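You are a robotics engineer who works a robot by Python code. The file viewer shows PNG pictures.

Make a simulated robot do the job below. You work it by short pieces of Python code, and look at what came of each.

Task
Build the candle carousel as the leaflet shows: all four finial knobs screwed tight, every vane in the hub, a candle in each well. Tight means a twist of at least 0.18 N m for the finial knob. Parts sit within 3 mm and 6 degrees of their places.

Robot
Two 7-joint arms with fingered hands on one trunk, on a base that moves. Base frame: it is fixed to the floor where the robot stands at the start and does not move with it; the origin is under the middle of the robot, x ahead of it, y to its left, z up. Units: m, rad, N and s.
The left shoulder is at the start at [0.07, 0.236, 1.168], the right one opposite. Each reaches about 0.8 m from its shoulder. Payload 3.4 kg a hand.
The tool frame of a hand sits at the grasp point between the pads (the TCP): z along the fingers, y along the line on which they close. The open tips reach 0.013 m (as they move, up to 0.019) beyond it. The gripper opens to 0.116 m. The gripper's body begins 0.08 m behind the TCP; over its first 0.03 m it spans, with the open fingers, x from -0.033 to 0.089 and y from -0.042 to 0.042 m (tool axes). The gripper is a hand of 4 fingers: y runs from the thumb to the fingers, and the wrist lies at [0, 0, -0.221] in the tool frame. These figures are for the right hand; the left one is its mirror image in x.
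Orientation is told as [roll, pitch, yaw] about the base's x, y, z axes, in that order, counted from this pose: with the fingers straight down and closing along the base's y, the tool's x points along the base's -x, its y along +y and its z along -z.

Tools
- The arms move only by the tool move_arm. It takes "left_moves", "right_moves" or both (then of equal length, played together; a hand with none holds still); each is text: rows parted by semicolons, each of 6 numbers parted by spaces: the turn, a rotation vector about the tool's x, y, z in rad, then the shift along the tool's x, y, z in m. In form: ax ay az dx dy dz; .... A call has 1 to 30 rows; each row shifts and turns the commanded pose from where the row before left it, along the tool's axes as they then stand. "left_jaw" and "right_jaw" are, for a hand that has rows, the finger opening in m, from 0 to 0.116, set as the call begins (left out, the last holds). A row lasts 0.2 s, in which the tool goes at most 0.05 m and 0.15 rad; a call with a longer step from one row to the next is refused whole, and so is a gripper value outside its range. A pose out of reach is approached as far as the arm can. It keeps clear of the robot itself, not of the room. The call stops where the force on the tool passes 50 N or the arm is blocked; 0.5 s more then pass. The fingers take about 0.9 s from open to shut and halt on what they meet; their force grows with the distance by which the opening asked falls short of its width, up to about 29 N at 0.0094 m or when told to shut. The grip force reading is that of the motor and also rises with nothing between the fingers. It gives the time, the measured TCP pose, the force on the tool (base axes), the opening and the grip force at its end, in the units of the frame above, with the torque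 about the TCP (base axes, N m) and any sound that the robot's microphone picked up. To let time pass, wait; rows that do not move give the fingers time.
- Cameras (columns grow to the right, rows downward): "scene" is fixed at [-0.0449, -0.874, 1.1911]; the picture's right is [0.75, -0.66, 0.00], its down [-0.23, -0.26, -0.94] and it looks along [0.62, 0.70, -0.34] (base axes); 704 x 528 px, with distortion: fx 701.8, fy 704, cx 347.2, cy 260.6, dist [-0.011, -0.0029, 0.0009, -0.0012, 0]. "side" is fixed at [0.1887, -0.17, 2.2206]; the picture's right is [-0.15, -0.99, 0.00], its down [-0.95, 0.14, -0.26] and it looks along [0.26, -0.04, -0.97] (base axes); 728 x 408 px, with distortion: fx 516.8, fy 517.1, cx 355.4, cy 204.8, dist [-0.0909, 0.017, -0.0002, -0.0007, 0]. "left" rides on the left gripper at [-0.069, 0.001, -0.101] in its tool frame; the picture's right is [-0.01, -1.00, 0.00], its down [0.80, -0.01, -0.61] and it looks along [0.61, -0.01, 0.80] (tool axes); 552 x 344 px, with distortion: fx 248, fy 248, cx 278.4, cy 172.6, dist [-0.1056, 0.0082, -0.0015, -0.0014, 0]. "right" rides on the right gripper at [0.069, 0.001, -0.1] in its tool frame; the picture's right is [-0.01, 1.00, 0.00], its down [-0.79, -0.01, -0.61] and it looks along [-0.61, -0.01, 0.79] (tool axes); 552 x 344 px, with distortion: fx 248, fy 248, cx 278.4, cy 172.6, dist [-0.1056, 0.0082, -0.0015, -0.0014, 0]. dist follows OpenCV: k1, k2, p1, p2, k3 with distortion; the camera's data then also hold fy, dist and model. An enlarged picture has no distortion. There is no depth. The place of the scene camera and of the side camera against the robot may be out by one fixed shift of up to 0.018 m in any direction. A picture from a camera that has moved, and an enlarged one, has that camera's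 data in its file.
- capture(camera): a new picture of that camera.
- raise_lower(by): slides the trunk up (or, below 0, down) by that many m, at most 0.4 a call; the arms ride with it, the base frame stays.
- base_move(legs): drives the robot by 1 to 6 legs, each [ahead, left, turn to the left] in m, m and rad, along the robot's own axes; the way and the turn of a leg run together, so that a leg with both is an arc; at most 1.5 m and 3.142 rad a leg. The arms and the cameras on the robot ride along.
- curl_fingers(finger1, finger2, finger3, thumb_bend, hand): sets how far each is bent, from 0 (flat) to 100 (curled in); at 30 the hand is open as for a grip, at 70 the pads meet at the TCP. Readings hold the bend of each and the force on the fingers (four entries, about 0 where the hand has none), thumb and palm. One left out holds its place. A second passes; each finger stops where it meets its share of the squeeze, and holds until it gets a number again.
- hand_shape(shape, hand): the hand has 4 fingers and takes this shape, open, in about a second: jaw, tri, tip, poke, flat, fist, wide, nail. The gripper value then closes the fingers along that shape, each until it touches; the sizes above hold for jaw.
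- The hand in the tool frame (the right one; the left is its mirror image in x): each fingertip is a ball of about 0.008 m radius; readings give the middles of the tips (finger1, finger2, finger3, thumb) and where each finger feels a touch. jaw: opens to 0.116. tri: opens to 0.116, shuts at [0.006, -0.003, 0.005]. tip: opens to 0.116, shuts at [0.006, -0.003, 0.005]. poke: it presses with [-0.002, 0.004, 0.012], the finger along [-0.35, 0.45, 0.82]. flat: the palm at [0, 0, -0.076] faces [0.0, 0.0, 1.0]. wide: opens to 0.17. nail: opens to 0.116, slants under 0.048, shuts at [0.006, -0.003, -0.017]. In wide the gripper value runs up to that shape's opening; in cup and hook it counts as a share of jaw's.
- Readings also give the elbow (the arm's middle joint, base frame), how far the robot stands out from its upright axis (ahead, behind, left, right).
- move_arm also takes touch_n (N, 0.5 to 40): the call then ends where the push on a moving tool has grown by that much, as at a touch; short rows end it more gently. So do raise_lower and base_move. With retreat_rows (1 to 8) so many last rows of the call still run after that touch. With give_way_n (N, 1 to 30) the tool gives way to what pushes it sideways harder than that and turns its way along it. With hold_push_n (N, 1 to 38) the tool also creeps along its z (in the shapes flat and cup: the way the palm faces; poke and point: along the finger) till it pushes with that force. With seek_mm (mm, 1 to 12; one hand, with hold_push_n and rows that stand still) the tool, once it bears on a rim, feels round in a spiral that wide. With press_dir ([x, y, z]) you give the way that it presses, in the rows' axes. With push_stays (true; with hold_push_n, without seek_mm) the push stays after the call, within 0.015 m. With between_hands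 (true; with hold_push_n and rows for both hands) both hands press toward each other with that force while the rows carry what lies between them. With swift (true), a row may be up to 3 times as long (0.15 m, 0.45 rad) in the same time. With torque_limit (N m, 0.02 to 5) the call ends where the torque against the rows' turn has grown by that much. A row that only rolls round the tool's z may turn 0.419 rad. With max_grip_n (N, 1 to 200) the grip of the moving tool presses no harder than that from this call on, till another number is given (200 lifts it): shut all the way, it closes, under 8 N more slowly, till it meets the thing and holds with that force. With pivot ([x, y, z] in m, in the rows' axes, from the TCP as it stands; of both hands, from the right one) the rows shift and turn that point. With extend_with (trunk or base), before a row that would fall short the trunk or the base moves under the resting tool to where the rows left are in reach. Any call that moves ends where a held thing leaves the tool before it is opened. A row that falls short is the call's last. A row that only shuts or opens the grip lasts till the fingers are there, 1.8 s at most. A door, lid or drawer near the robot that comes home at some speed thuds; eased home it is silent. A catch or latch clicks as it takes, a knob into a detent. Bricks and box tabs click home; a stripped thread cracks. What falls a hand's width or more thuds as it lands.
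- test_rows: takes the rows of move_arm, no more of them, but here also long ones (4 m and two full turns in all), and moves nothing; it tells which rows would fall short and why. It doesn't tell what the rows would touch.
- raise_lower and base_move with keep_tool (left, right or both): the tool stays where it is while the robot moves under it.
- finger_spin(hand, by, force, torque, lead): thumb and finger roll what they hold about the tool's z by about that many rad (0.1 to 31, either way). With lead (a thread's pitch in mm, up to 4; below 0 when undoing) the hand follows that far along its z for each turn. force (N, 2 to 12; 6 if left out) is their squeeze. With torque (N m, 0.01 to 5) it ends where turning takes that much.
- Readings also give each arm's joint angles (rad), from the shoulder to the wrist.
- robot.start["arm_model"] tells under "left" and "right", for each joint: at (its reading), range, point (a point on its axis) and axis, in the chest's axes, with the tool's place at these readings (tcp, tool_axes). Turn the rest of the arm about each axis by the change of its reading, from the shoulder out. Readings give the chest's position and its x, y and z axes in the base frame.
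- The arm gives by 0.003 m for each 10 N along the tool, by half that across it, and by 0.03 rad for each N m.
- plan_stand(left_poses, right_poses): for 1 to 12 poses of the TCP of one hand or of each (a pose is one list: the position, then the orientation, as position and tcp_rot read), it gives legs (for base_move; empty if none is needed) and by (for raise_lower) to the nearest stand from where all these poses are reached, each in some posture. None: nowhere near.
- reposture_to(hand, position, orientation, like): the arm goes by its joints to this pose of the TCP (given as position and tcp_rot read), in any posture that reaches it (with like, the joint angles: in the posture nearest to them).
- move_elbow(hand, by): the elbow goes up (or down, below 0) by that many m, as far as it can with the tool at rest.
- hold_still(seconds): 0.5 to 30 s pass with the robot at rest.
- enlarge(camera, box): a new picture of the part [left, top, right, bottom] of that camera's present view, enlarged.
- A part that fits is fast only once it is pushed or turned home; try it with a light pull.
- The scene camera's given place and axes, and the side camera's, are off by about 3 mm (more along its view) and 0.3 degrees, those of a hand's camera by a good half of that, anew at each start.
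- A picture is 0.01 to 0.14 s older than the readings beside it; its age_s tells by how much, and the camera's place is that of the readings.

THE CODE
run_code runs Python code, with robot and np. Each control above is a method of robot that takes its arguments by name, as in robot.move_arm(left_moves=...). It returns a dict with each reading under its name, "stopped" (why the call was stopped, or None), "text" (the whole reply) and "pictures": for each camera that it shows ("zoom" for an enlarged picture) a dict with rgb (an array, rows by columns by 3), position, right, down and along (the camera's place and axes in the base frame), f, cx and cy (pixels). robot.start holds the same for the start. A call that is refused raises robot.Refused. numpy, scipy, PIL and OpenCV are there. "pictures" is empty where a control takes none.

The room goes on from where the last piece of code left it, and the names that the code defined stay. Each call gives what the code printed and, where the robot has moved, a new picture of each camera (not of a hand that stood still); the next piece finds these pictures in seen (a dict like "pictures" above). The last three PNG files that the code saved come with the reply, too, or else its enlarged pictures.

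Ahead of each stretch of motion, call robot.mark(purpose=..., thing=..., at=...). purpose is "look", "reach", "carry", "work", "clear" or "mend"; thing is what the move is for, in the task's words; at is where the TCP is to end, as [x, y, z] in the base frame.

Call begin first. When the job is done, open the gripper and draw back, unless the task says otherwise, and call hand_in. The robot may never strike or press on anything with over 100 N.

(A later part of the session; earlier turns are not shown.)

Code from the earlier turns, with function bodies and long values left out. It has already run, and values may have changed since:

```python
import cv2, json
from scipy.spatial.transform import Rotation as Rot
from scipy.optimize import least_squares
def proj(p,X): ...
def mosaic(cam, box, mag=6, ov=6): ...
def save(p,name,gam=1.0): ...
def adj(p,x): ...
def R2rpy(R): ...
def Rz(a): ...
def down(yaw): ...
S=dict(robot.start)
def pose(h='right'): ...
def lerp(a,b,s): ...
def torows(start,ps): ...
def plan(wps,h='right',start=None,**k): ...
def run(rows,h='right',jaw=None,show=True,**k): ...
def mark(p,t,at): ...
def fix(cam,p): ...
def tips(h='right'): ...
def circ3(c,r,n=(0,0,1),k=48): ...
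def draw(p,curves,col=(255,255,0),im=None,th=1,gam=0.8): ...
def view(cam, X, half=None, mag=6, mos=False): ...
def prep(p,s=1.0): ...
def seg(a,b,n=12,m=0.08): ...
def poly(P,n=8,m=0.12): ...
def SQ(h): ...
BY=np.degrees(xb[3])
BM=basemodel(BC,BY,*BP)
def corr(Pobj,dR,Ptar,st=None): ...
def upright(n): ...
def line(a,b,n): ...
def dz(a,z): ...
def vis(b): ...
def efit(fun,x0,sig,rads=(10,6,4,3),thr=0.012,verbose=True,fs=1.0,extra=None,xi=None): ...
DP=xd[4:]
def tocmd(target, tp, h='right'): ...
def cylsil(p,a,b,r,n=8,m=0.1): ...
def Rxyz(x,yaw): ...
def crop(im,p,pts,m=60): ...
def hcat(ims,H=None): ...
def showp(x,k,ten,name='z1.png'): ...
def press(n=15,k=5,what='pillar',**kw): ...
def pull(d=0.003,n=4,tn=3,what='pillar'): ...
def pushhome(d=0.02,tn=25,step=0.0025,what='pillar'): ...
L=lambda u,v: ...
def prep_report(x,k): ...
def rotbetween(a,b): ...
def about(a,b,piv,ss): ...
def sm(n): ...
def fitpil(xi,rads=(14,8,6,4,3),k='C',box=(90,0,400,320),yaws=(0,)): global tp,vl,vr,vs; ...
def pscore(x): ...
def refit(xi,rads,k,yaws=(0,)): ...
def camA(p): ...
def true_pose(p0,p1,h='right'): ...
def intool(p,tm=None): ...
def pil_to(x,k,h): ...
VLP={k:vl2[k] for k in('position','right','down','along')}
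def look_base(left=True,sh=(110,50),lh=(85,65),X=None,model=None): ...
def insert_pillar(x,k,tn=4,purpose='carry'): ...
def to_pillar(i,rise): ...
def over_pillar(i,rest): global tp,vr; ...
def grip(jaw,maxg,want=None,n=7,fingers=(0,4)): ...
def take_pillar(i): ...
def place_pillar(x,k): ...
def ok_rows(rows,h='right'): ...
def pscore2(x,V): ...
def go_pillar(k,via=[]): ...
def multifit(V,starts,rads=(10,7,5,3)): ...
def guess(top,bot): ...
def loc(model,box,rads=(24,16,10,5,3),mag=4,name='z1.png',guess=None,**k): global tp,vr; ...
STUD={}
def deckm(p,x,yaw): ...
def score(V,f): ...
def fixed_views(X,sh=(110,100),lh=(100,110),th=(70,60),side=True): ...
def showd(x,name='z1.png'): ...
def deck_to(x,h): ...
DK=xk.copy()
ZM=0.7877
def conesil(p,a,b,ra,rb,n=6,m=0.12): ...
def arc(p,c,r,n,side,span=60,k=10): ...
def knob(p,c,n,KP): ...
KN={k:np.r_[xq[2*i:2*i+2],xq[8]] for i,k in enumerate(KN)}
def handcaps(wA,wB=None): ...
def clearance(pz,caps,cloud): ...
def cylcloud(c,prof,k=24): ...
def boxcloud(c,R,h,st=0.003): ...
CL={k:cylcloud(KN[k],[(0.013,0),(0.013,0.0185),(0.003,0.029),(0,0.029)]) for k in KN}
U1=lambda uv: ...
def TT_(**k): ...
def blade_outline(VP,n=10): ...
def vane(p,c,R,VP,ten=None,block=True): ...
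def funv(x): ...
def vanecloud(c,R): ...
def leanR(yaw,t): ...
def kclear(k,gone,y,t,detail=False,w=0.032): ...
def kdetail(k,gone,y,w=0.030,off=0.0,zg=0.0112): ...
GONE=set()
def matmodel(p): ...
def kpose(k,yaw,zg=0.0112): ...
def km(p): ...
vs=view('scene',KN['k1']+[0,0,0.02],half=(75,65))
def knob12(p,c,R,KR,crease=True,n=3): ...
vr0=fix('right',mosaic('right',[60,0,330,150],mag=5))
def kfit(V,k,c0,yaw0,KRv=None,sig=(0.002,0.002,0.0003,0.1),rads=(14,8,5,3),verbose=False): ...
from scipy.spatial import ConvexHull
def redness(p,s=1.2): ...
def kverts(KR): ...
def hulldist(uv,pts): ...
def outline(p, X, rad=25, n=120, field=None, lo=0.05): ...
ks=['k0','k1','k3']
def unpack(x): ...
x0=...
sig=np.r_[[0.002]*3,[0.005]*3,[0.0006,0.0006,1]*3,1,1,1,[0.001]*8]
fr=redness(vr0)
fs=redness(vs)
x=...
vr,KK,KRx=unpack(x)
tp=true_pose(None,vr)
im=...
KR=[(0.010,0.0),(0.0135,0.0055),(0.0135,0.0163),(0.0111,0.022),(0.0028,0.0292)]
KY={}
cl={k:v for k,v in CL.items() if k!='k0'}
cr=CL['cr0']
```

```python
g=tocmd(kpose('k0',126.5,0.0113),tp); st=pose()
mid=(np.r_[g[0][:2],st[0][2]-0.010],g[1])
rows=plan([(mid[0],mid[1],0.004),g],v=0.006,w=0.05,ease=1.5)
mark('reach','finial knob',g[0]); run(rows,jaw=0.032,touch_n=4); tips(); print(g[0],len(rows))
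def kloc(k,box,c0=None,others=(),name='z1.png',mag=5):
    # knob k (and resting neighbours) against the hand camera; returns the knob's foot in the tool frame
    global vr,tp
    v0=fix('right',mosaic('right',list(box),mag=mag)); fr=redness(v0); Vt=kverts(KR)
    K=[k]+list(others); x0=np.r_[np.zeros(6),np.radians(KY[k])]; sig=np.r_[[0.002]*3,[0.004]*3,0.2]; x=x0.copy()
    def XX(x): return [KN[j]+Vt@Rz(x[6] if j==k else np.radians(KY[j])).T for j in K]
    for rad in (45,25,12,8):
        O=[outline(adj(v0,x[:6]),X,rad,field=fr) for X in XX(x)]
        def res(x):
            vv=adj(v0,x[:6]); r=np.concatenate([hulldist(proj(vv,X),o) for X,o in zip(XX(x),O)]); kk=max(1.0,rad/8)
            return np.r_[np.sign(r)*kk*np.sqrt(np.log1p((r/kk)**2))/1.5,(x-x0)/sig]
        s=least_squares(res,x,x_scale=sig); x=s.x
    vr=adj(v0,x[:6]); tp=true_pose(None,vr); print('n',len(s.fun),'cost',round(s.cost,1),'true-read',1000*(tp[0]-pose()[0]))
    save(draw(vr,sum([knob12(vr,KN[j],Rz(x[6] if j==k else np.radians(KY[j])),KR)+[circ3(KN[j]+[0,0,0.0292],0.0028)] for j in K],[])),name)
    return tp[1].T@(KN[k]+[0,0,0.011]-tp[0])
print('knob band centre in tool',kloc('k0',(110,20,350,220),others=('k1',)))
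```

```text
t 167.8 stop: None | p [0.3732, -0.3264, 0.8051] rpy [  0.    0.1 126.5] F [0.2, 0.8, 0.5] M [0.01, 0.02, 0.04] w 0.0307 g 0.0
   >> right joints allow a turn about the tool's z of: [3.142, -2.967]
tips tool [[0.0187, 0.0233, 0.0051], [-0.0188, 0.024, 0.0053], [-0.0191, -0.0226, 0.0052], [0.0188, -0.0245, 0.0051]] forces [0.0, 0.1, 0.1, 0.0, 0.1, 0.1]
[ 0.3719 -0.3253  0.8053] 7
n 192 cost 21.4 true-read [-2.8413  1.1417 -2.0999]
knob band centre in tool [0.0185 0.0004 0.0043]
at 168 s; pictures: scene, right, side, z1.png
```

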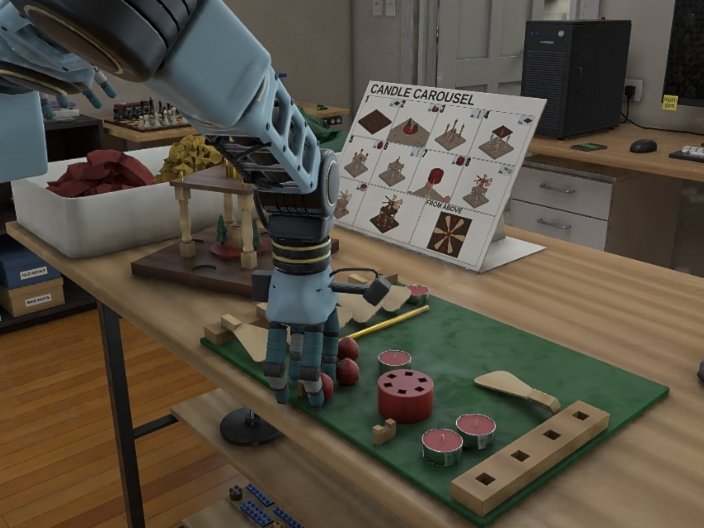

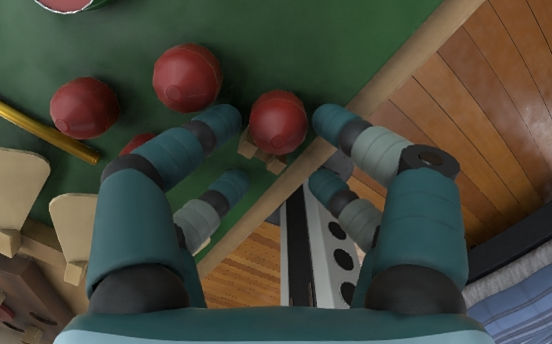

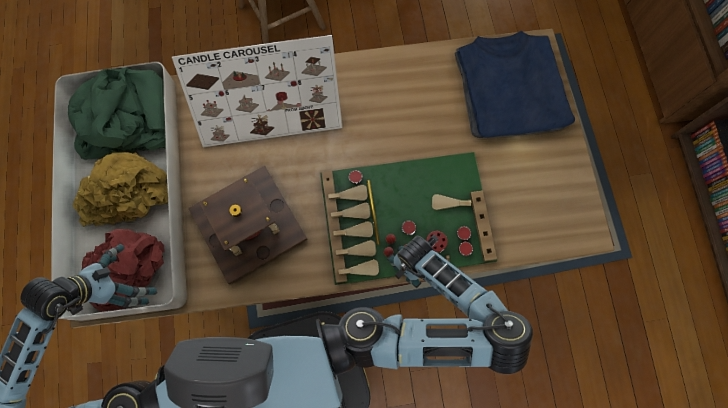

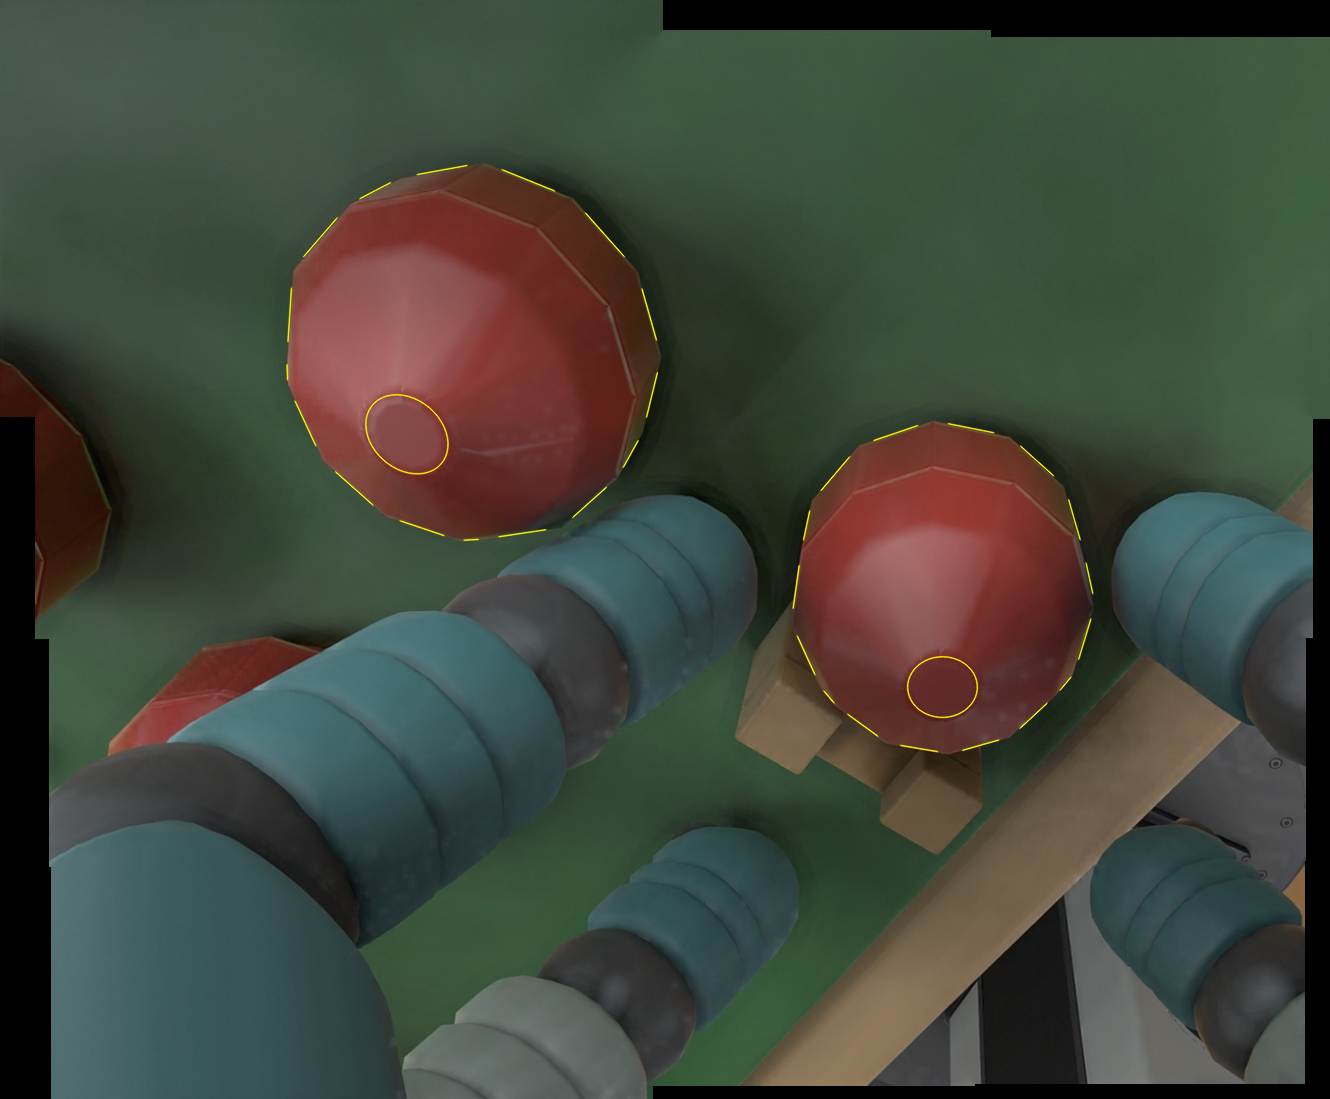

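```python
grip(0.0,14,n=6)
def kheld(x0=None,box=(220,60,340,190),name='z1.png',mag=6,sig=(0.002,0.002,0.0012,0.15,0.03,0.3),v0=None,ret=False):
    # pose of the held knob in the tool frame: foot (3), tilt about tool x, y, and spin
    v0=v0 or fix('right',mosaic('right',list(box),mag=mag)); fr=redness(v0); p,R=true_pose(None,v0); Vt=kverts(KR); F=np.diag([1,-1,-1.])
    def P(x):
        Rk=R@Rot.from_rotvec([x[4],x[3],0]).as_matrix()@F@Rz(x[5]); return p+R@x[:3]-Rk[:,2]*0.011,Rk
    x0=np.array([0.019,0,0.0043,0,0,0]) if x0 is None else np.array(x0); x=x0.copy(); sig=np.array(sig)
    g=cv2.GaussianBlur(v0['rgb'].astype(np.float32),(0,0),1.0); prep(v0)
    for it,rad in enumerate((40,20,10,8)):
        c,Rk=P(x); O=outline(v0,c+Vt@Rk.T,rad,field=fr)
        def res(x):
            c,Rk=P(x); r=hulldist(proj(v0,c+Vt@Rk.T),O); kk=max(1.0,rad/8)
            return np.r_[np.sign(r)*kk*np.sqrt(np.log1p((r/kk)**2))/1.5,(x-x0)/sig]
        if it in(1,2): x[5]=min((np.sum(res(np.r_[x[:5],y])[:-1]**2),y) for y in np.radians(np.arange(-15,15,2)))[1]; x0[5]=x[5]
        s=least_squares(res,x,x_scale=sig); x=s.x
    c,Rk=P(x); sd=np.sqrt(np.diag(np.linalg.inv(s.jac.T@s.jac)))
    print('knob band in tool',np.round(1000*x[:3],2),'tilt y,x, spin',np.round(np.degrees(x[3:]),1),'sd',np.round(1000*sd[:3],2),np.round(np.degrees(sd[3:]),1),'n',len(O),'cost',round(s.cost,1))
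    if name: save(draw(v0,knob12(v0,c,Rk,KR)+[circ3(c+Rk[:,2]*0.0292,0.0028,Rk[:,2]),c+kverts([KR[2]])@Rk.T]),name)
    return x,R.T@(c-p),R.T@Rk
kx,kc,kR=kheld()
```

```text
t 169.9 stop: None | p [0.3732, -0.3263, 0.805] rpy [  0.    0.1 126.5] F [-0.3, -0.9, -0.5] M [0.03, 0.01, 0.02] w 0.0141 g 14.1
   >> right joints allow a turn about the tool's z of: [3.142, -2.967]
tips tool [[0.0194, 0.0193, 0.004], [-0.0186, 0.0059, 0.0041], [-0.0191, -0.0053, 0.0038], [0.0191, -0.0174, 0.0037]] forces [13.0, 0.1, 0.0, 0.0, 13.0, 0.1]
knob band in tool [18.38  1.13  3.35] tilt y,x, spin [ 2.   1.4 -1.2] sd [0.11 0.02 0.27] [1.1 0.4 0.5] n 97 cost 12.5
at 170 s; pictures: scene, right, side, z1.png
```

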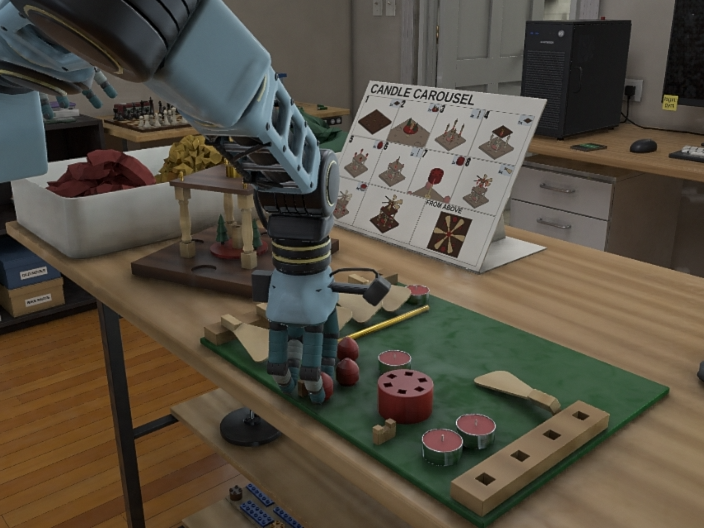

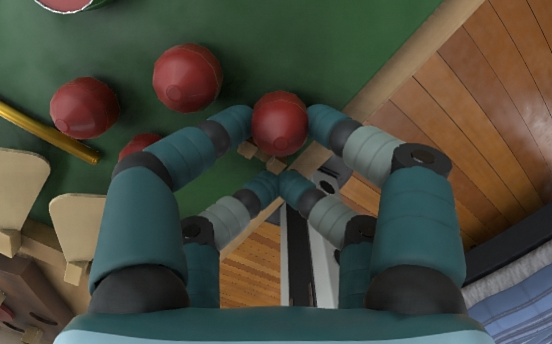

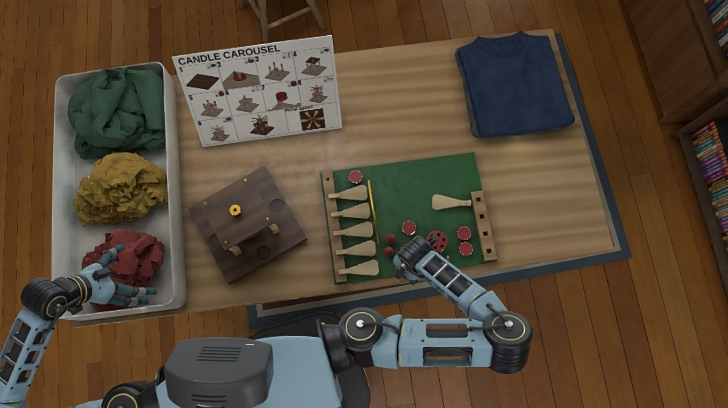

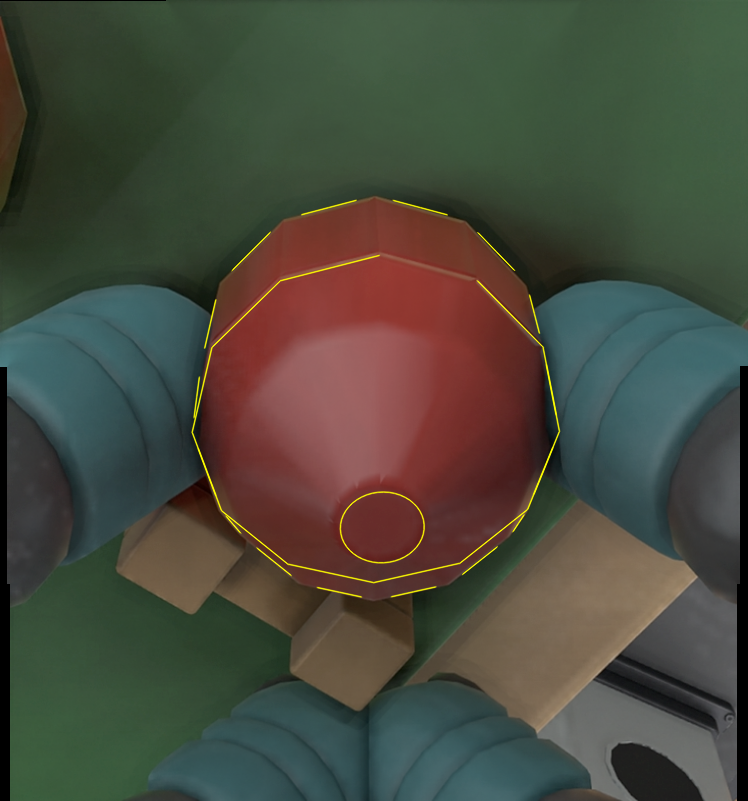

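```python
GONE.add('k0')
st=pose()
def kto(k,yaw,z): R=down(yaw); return (np.r_[STUD[k][:2],z]-R@kc,R)   # TCP that puts the knob's foot at height z over stud k
hov=kto('B',295,STUD['B'][2]+0.014)
wps=[(st[0]+[0,0,0.05],st[1],0.025),(np.array([0.455,-0.30,0.925]),down(175),0.06),(np.array([0.52,-0.13,0.985]),down(240),0.06),(hov[0]+[0,0,0.014],hov[1],0.012),hov]
rows=plan(wps,v=0.04,w=0.145); print(len(rows),hov[0],STUD)
if ok_rows(rows):
    mark('carry','finial knob',hov[0]); run(rows); tips(); print(S['right_joint angles'])
```

```text
24 [0.5394 0.0051 0.9707] {'A': array([0.4862, 0.1338, 0.9423]), 'B': array([0.5322, 0.0225, 0.9424]), 'C': array([0.5974, 0.1792, 0.9423]), 'D': array([0.6434, 0.0686, 0.9425])}
t 175.7 stop: None | p [0.5378, 0.007, 0.9696] rpy [ -0.3  -0.3 -64.9] F [-0.7, -0.7, 0.6] M [-0.02, -0.01, 0.03] w 0.0141 g 13.9
   >> right joints allow a turn about the tool's z of: [5.236, -0.698]
tips tool [[0.0194, 0.0193, 0.004], [-0.0186, 0.0059, 0.0041], [-0.0191, -0.0053, 0.0038], [0.0185, -0.0159, 0.0035]] forces [12.8, 0.1, 0.1, 0.0, 12.7, 0.0]
[1.452, 0.656, -1.36, 1.915, -1.614, 1.738, -2.187]
at 176 s; pictures: scene, right, side
```

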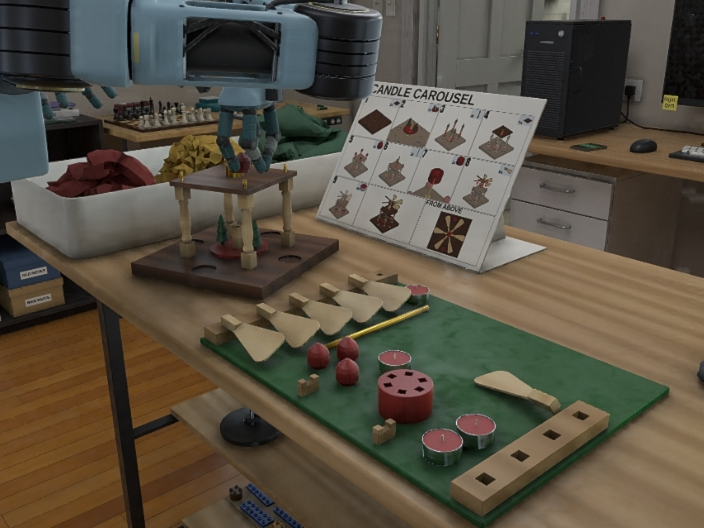

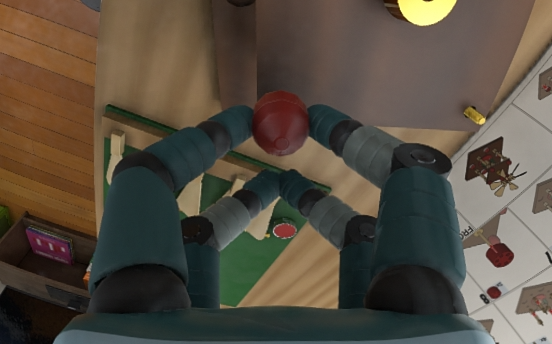

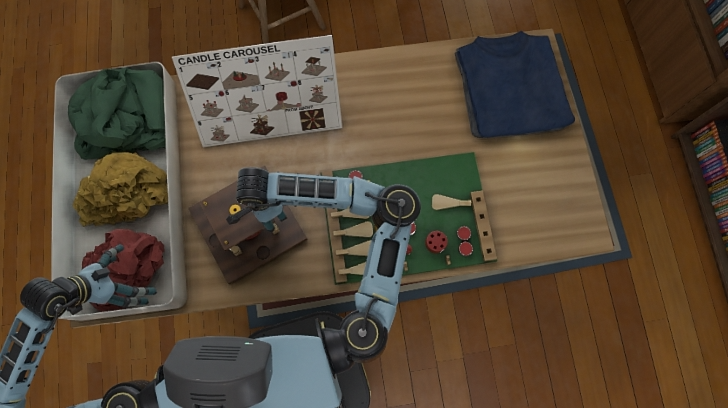

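```python
kx,kc,kR=kheld(kx,name='z3.png')
X=STUD['B']+[0,0,0.01]
vs=view('scene',X,half=(55,42)); prep(vs)
vl=view('left',X,half=(45,28)); vl['blur']=1.5; vl.update(VLP); prep(vl,1.5)
p,R=pose(); c=p+R@kc; Rk=R@kR
def ov(v): return draw(v,knob12(v,c,Rk,KR)+cylsil(v,STUD['B']-[0,0,0.0129],STUD['B'],0.003)+[circ3(STUD['B'],0.003)]+deckm(v,DK,BY),gam=0.6)
save(hcat([ov(vs),(255*(vs['rgb']/255.)**0.6).astype(np.uint8)],800),'z1.png'); save(hcat([ov(vl),(255*(vl['rgb']/255.)**0.6).astype(np.uint8)],600),'z2.png'); print(c,DK,DP)
```

```text
knob band in tool [18.41  1.25  3.35] tilt y,x, spin [-0.1  1.2 -2.4] sd [0.14 0.03 0.33] [1.1 0.3 0.5] n 96 cost 12.2
[0.5309 0.024  0.9551] [0.5649 0.1008 0.9294 0.0006 0.0002 0.0045] [0.0601 0.0039 0.0741 0.014  0.0044 0.0182]
at 176 s; pictures: z3.png, z2.png
```

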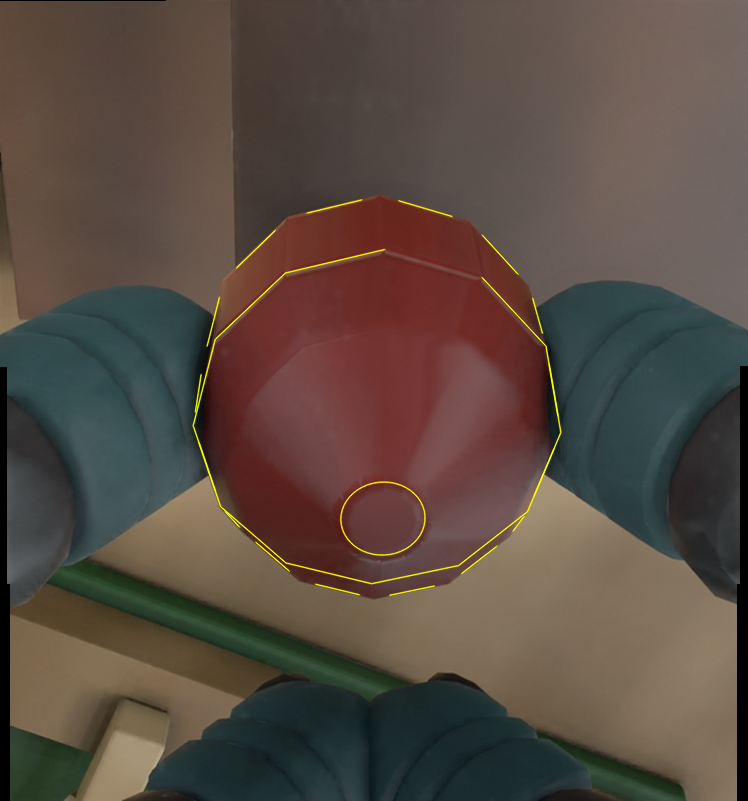

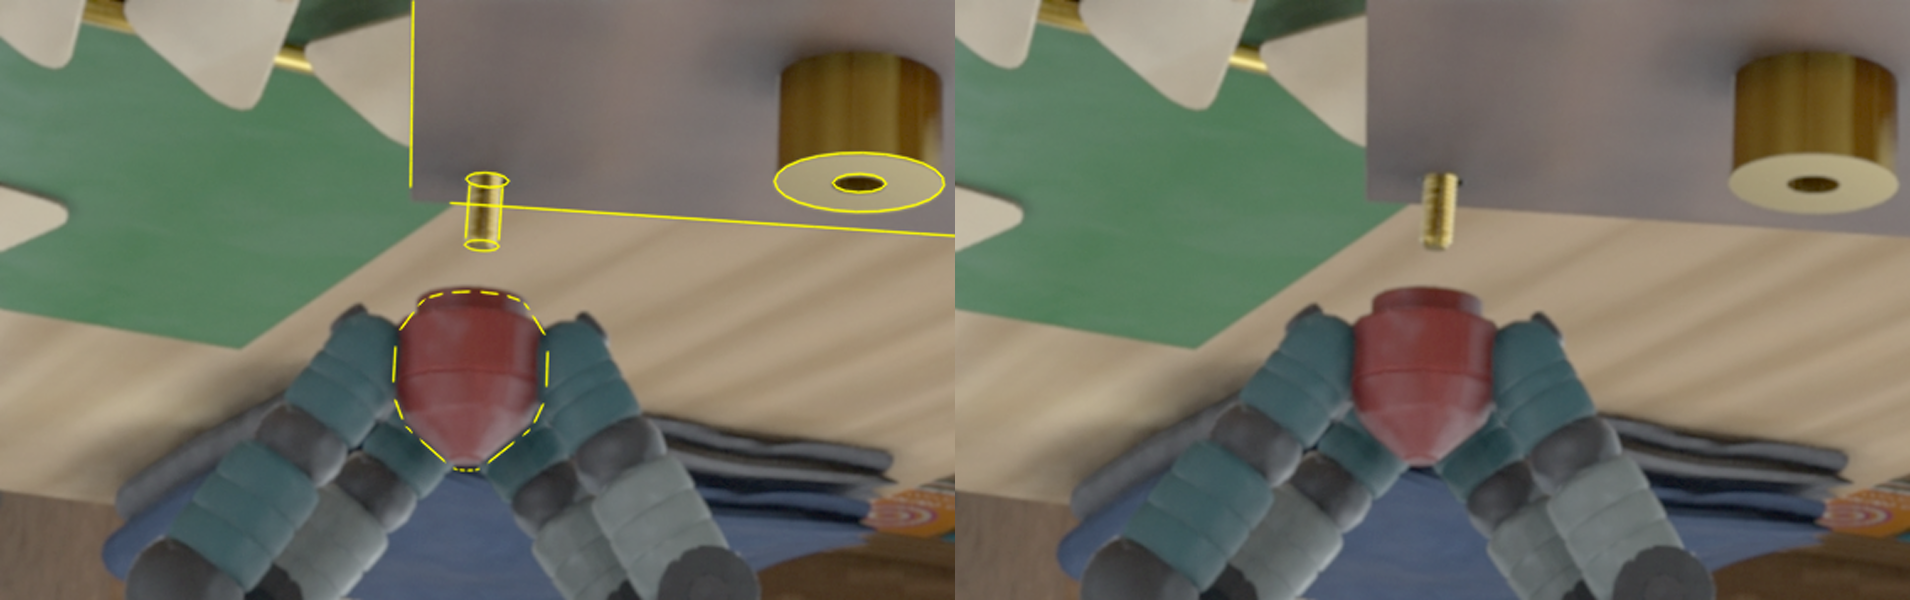

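```python
def kworld(V,c0,Rk,sig=(0.003,0.003,0.003,0.02,0.02),rads=(14,8,6)):
    Vt=kverts(KR); F=[redness(v,1.5) for v in V]; x0=np.r_[c0,0,0]; x=x0.copy(); sig=np.array(sig)
    P=lambda x:(x[:3]+0.011*Rk[:,2]-Rot.from_rotvec([x[3],x[4],0]).as_matrix()@Rk[:,2]*0.011,Rot.from_rotvec([x[3],x[4],0]).as_matrix()@Rk)
    for rad in rads:
        c,R_=P(x); O=[outline(v,c+Vt@R_.T,rad,field=f,lo=0.04) for v,f in zip(V,F)]
        def res(x):
            c,R_=P(x); r=np.concatenate([hulldist(proj(v,c+Vt@R_.T),o) for v,o in zip(V,O)]); kk=1.0
            return np.r_[np.sign(r)*kk*np.sqrt(np.log1p((r/kk)**2))/1.5,(x-x0)/sig]
        s=least_squares(res,x,x_scale=sig); x=s.x
    c,R_=P(x); print('knob foot',c,'axis',np.round(np.degrees(R_[:2,2]),1),'n',[len(o) for o in O],'sd',np.round(1000*np.sqrt(np.diag(np.linalg.inv(s.jac.T@s.jac)))[:3],2))
    return c,R_
def studm(v,P): return cylsil(v,P-[0,0,0.0125],P-[0,0,0.001],0.0029)
def studfit(V,k):
    x=efit(lambda x:[(v,studm(v,np.r_[x,STUD[k][2]])) for v in V],STUD[k][:2],[0.001,0.001],rads=(5,3),verbose=False); print('stud',x,'model',STUD[k][:2]); return np.r_[x,STUD[k][2]]
c,Rk=kworld([vs,vl],c,Rk); sb=studfit([vs,vl],'B'); print('offset',1000*(c-sb))
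def ov(v): return draw(v,knob12(v,c,Rk,KR)+studm(v,sb)+[circ3(sb,0.003)],gam=0.6)
save(hcat([ov(vs),ov(vl)],600),'z1.png')
```

```text
knob foot [0.5318 0.023  0.9543] axis [0.4 1.1] n [32, 67] sd [0.15 0.31 0.08]
stud [0.5321 0.0225] model [0.5322 0.0225]
offset [-0.3247  0.4884 11.8702]
at 176 s; pictures: z1.png
```

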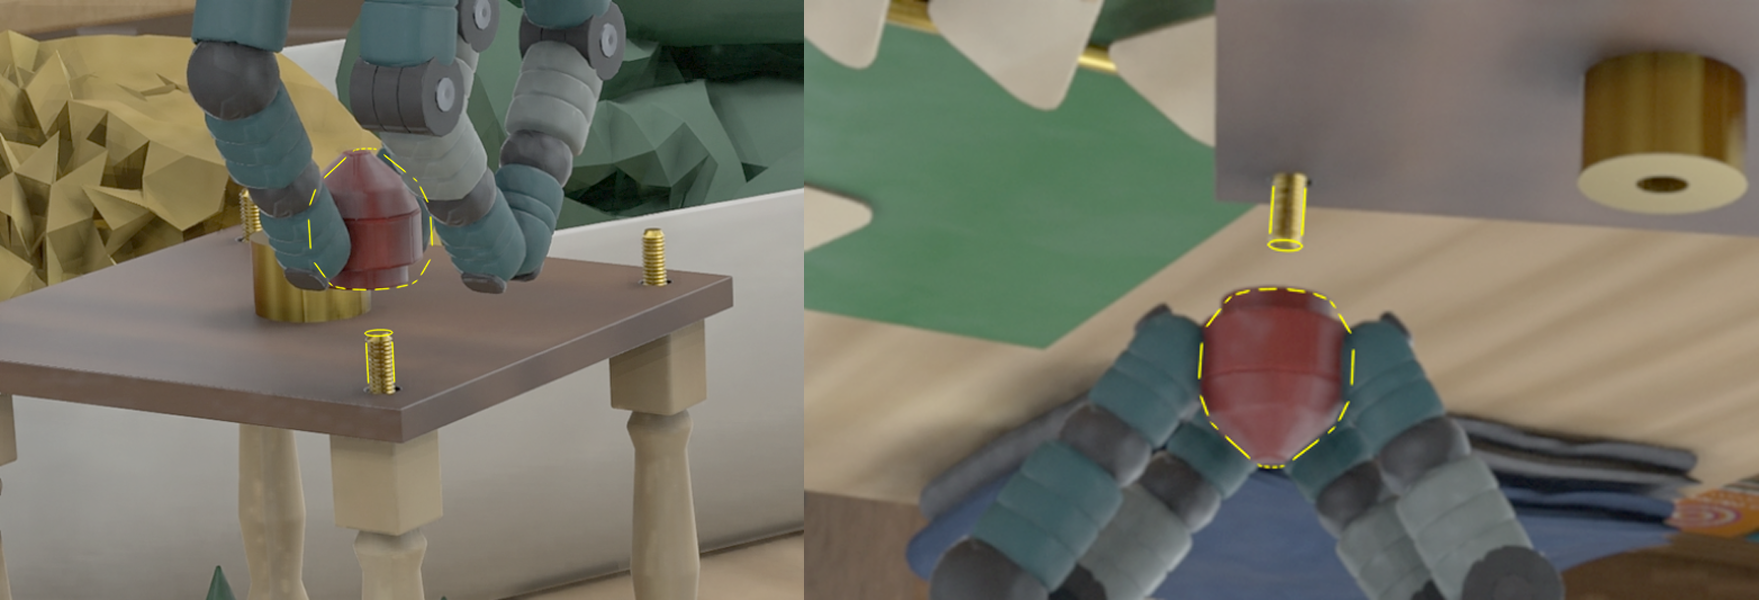

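```python
def deckr(v):
    R=Rxyz(DK[3:],BY); c=DK[:3]; h=DP[2]
    cur=poly(c+SQ(h)@R.T,30,0.03)+[circ3(c+[0,0,DP[5]],DP[3],k=40),circ3(c+[0,0,DP[5]],DP[4],k=16)]+cylsil(v,c+[0,0,0.001],c+[0,0,DP[5]],DP[3])
    for k in STUD:
        if 's'+k not in GONE: cur+=studm(v,STUD[k])
    return cur
loc(lambda v:deckr(v)+BM,(150,0,552,150),rads=(20,12,8,5,3),name='z2.png')
c2=tp[0]+tp[1]@kc; print('foot by hand camera',c2,1000*(c2-sb),'axis',np.degrees((tp[1]@kR)[:2,2]))
im=(255*(vs['rgb']/255.)**0.6).astype(np.uint8); pts=[c+[0,0,0.035],c-[0,0,0.03]]
def knobe(v,c,Rk):
    n=Rk[:,2]; return cylsil(v,c,c+n*0.004,0.0096,n=5)+[q for q in knob12(v,c,Rk,[(0.0135,0.0047)]+KR[2:])]+[circ3(c+n*0.0292,0.0028,n,k=12)]
a=crop(draw(vs,knobe(vs,c2,tp[1]@kR)+studm(vs,sb),gam=0.6),vs,pts,90); b=crop(im,vs,pts,90)
l=crop(draw(vl,knobe(vl,c2,tp[1]@kR)+studm(vl,sb),gam=0.6),vl,pts,70)
save(hcat([a,b,l],900),'z1.png')
```

```text
fit n 145 med|r| 0.43 inl 0.88 x [ 0.0013 -0.0021 -0.0004 -0.0013 -0.0028  0.0041] sd [0.0001 0.0001 0.0001 0.0006 0.0006 0.0006]
true-read [-0.1465  0.4658 -1.3994]
foot by hand camera [0.5307 0.0244 0.9537] [-1.3913  1.9726 11.3446] axis [0.9346 0.9234]
at 176 s; pictures: z1.png
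```

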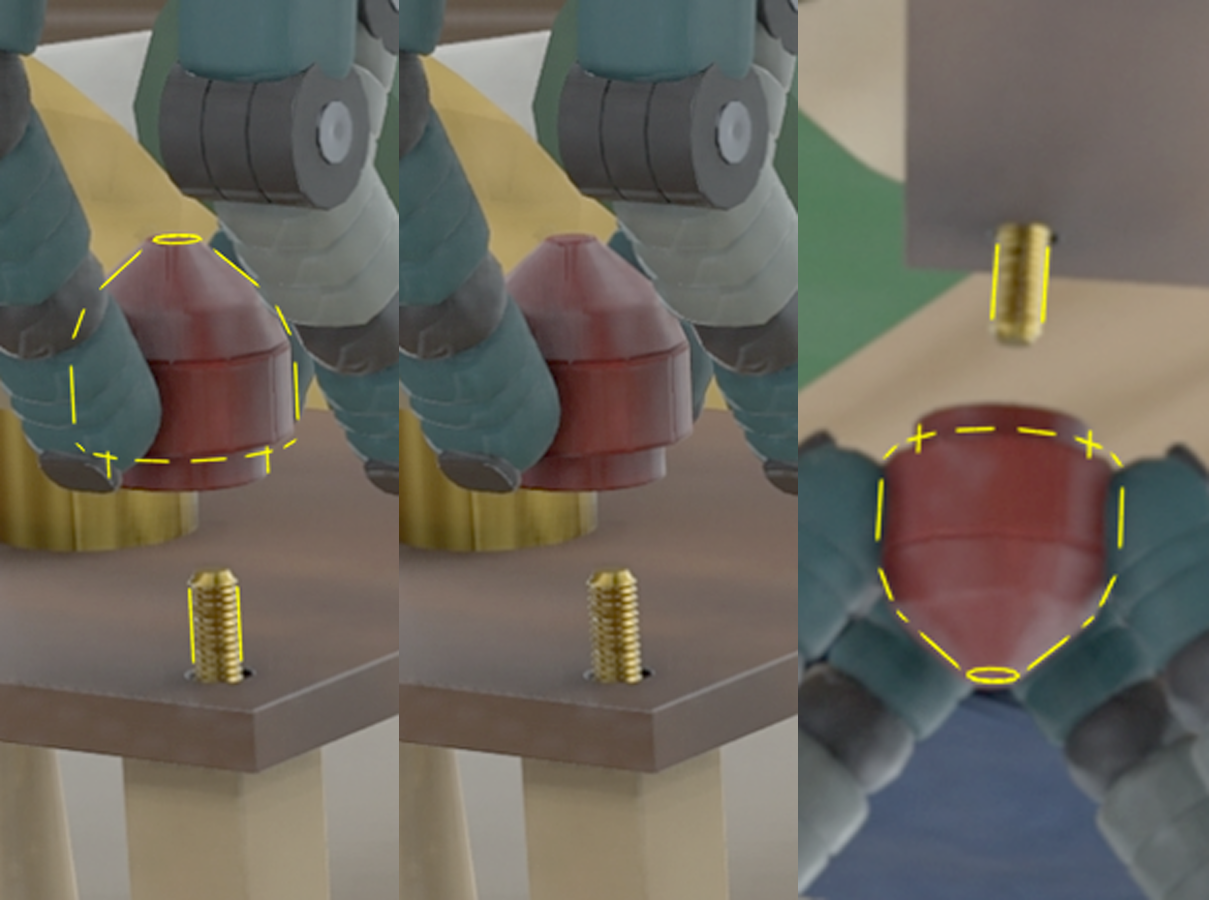

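```python
c2=c2+[-0.0004,0,0]
st=pose(); dR=upright(-tp[1][:,2])
a=corr(c2,dR,sb+[0,0,0.003]); b=dz(a,-0.016)
rows=torows(st,[lerp(st,a,s) for s in (0.4,0.8,1)]+line(a,b,11))
mark('carry','finial knob',dz(a,-0.006)[0]); run(rows,touch_n=3); tips()
def kstate(k,show=True):
    global c,Rk,vs,vl
    X=STUD[k]+[0,0,0.005]
    vs=view('scene',X,half=(40,35)); prep(vs); vl=view('left',X,half=(40,26)); vl['blur']=1.5; vl.update(VLP); prep(vl,1.5)
    if show:
        pts=[STUD[k]+[0,0,0.03],STUD[k]-[0,0,0.02]]
        save(hcat([crop(draw(v,[q[None] for q in(STUD[k],STUD[k]-[0,0,0.0129])],gam=0.6),v,pts,m) for v,m in((vs,130),(vl,100))],800),'z1.png')
kstate('B'); kx,kc,kR=kheld(kx,name='z2.png'); print('sank from hover',st[0][2]-pose()[0][2])
```

```text
t 179.5 stop: stopped in row 14 (right hand): the force on the tool changed by as much as was asked; the commanded pose now lies on the row's line, as far along as the tool got | p [0.5401, 0.0053, 0.9487] rpy [ -0.1   0.3 -65. ] F [-0.2, 0.1, 1.4] M [0.02, 0.03, -0.01] w 0.0131 g 14.1
   >> right joints allow a turn about the tool's z of: [5.236, -0.698] / stopped in row 14 (right hand): the force on the tool changed by as much as was asked; the commanded pose now lies on the row's line, as far along as the tool got
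tips tool [[0.0184, 0.0176, 0.004], [-0.0186, 0.0059, 0.0041], [-0.0191, -0.0053, 0.0038], [0.0191, -0.0169, 0.0044]] forces [12.8, 0.0, 0.1, 0.0, 13.0, 0.0]
knob band in tool [18.46  0.82  3.49] tilt y,x, spin [ 1.5  0.6 -2.7] sd [0.13 0.02 0.31] [1.2 0.4 0.5] n 97 cost 9.4
sank from hover 0.02090000000000003
at 180 s; pictures: scene, right, side, z1.png, z2.png
```

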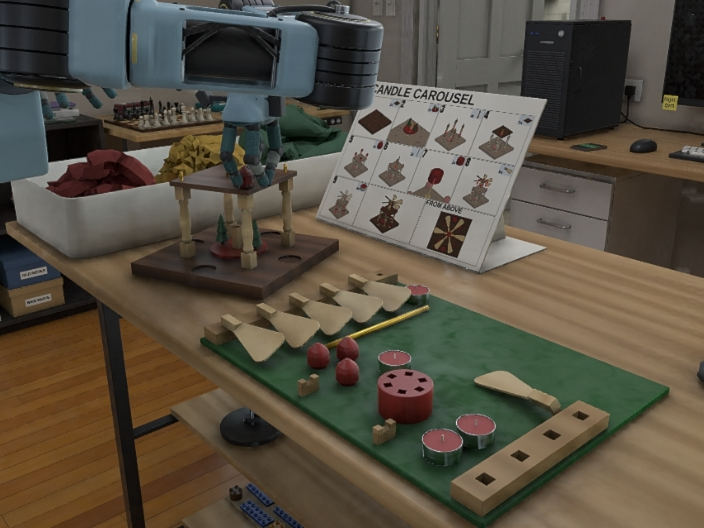

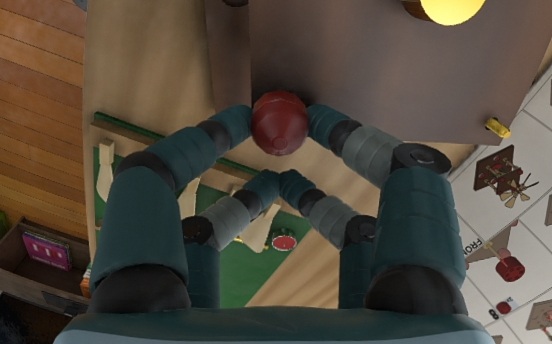

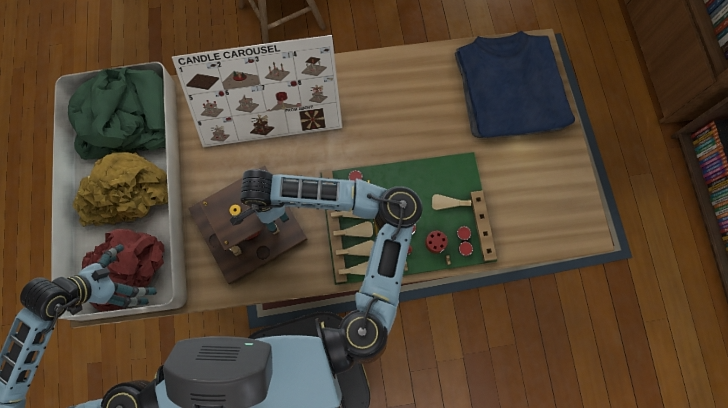

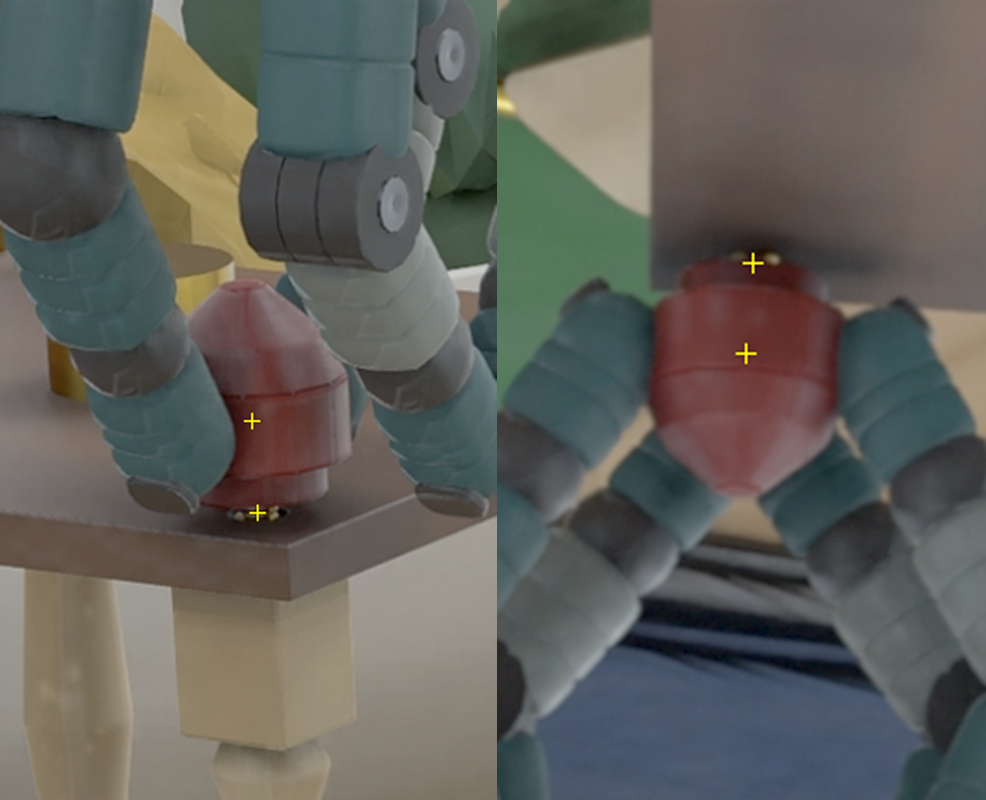

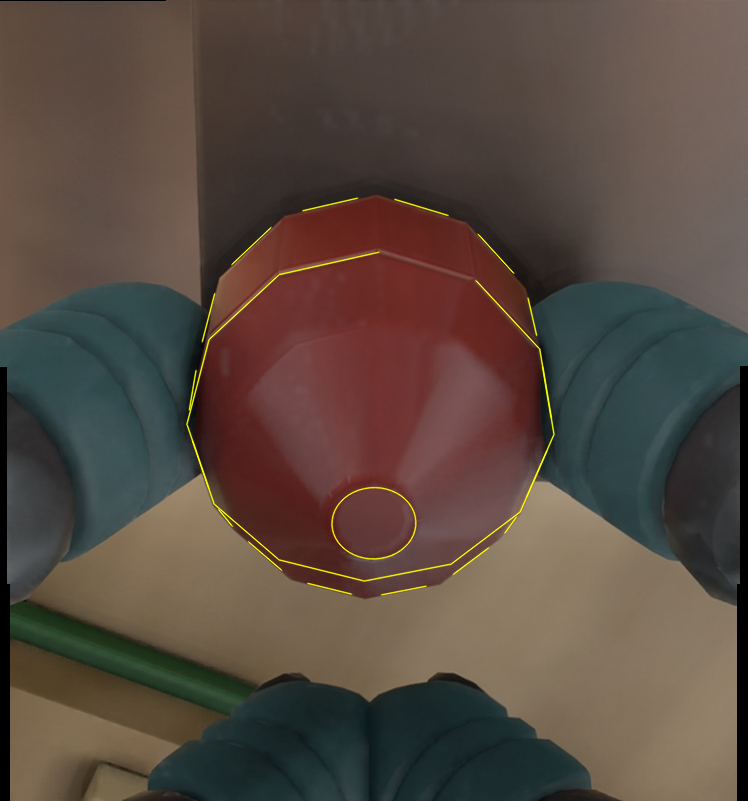

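```python
def rollrows(ang,dzs=0.0,mx=0.4,ease=1.5):
    n=int(np.ceil(abs(ang)/mx))
    while True:
        i=np.arange(n)+1.; sp=np.minimum(1,np.minimum(i,n+1-i)/(ease+1))
        if sp.sum()*mx>=abs(ang): break
        n+=1
    return [np.array([0,0,ang*s,0,0,dzs*s]) for s in sp/sp.sum()]
def axinfo():
    p,R=pose(); F=np.array(S['right_wrist_force']); M=np.array(S['right_moment']); r=R@PIV
    print('   axis at',p+r,'Mz about axis',round(float((M-np.cross(r,F))[2]),3),'q7',S['right_joint angles'][6])
PIV=np.array([0.0185,0.0008,0.0035]); axinfo()
mark('work','finial knob',pose()[0]+pose()[1]@PIV)
try:
    run([np.array([0,0,0,0,0,0.0008])]+rollrows(5.05,0.0008),pivot=PIV.tolist(),torque_limit=0.15,touch_n=5); axinfo(); tips()
except robot.Refused as e: print('refused',e)
kstate('B'); kx,kc,kR=kheld(kx,name='z2.png')
```

```text
axis at [0.533  0.0224 0.9453] Mz about axis -0.013 q7 -2.206
refused row 3 steps farther than a row can; nothing moved
knob band in tool [18.47  0.81  3.47] tilt y,x, spin [ 1.4  0.6 -2.8] sd [0.12 0.02 0.3 ] [1.1 0.4 0.5] n 97 cost 9.2
at 180 s; pictures: scene, side, z1.png, z2.png
```

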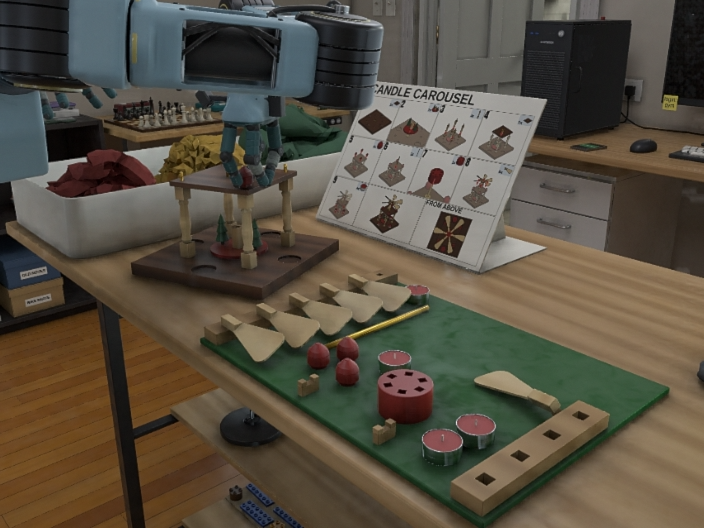

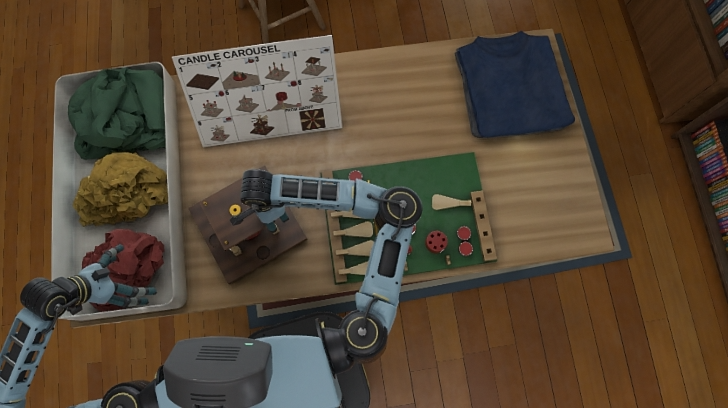

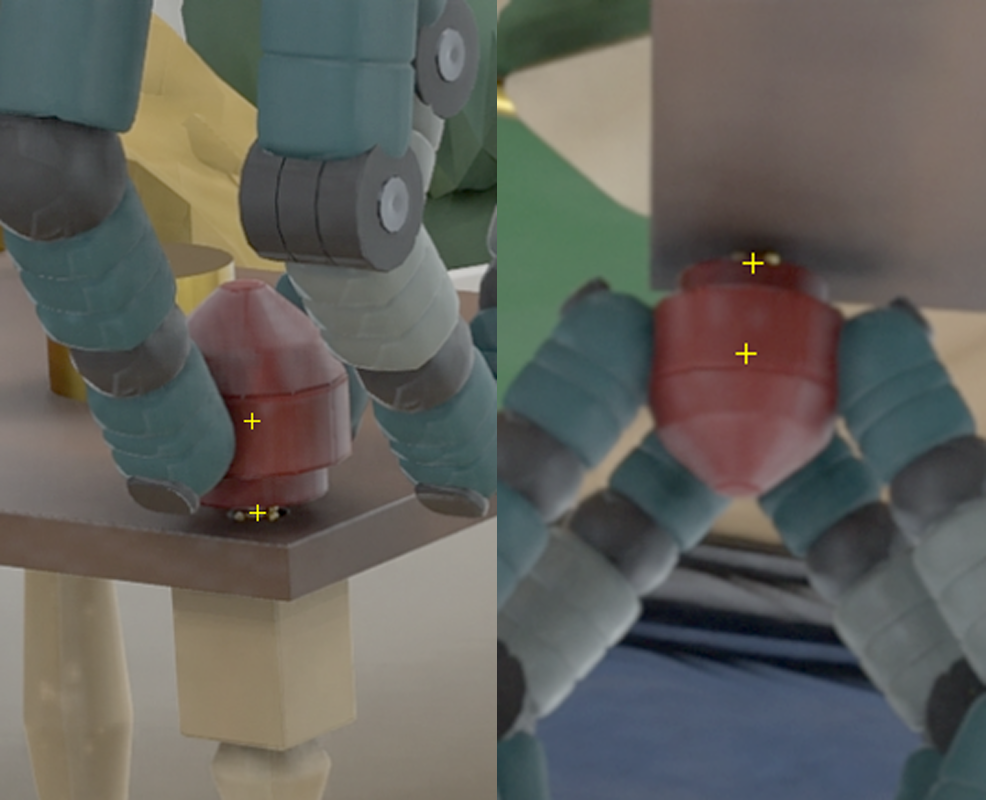

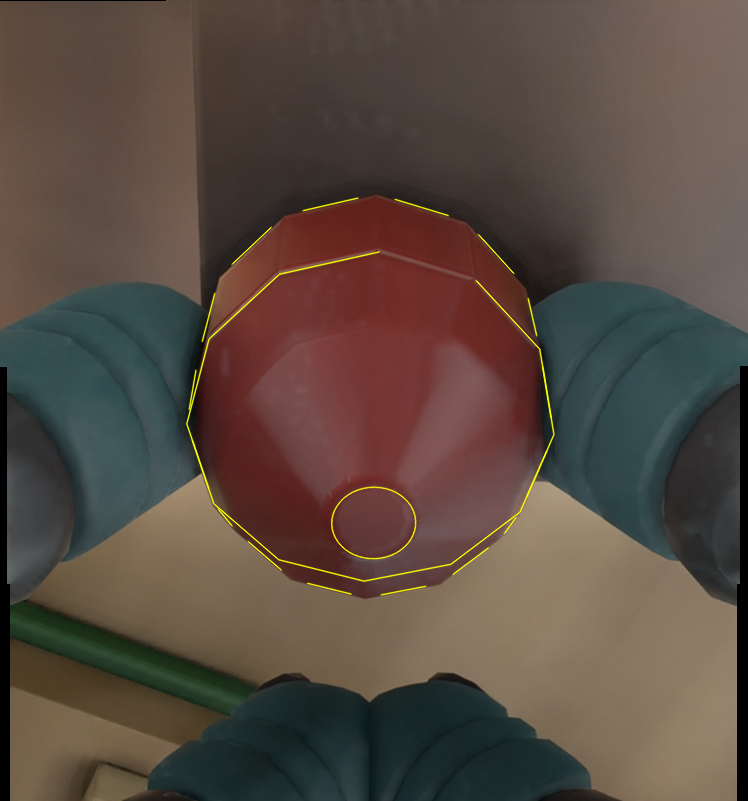

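```python
rows=[np.array([0,0,0,0,0,0.0008])]+rollrows(5.05,0.0008,mx=0.195); print(len(rows))
run(rows,pivot=PIV.tolist(),torque_limit=0.15,touch_n=6,swift=True); axinfo(); tips()
kstate('B'); kx,kc,kR=kheld(kx,name='z2.png')
```

```text
29
t 185.9 stop: None | p [0.5506, 0.023, 0.947] rpy [0.2 0.4 5.9] F [-0.1, -0.3, 0.9] M [0.01, 0.03, 0.03] w 0.014 g 14.1
   >> right joints allow a turn about the tool's z of: [0.175, -5.76]
   axis at [0.5321 0.0219 0.9436] Mz about axis 0.025 q7 2.817
tips tool [[0.0196, 0.0186, 0.0043], [-0.0186, 0.0059, 0.0041], [-0.0191, -0.0053, 0.0038], [0.0187, -0.0158, 0.0043]] forces [13.7, 0.1, 0.1, 0.0, 13.8, 0.0]
knob band in tool [18.29  1.25  3.2 ] tilt y,x, spin [ 0.3  0.5 -2.2] sd [0.12 0.03 0.28] [1.  0.4 0.6] n 87 cost 14.5
at 186 s; pictures: scene, right, side, z1.png, z2.png
```

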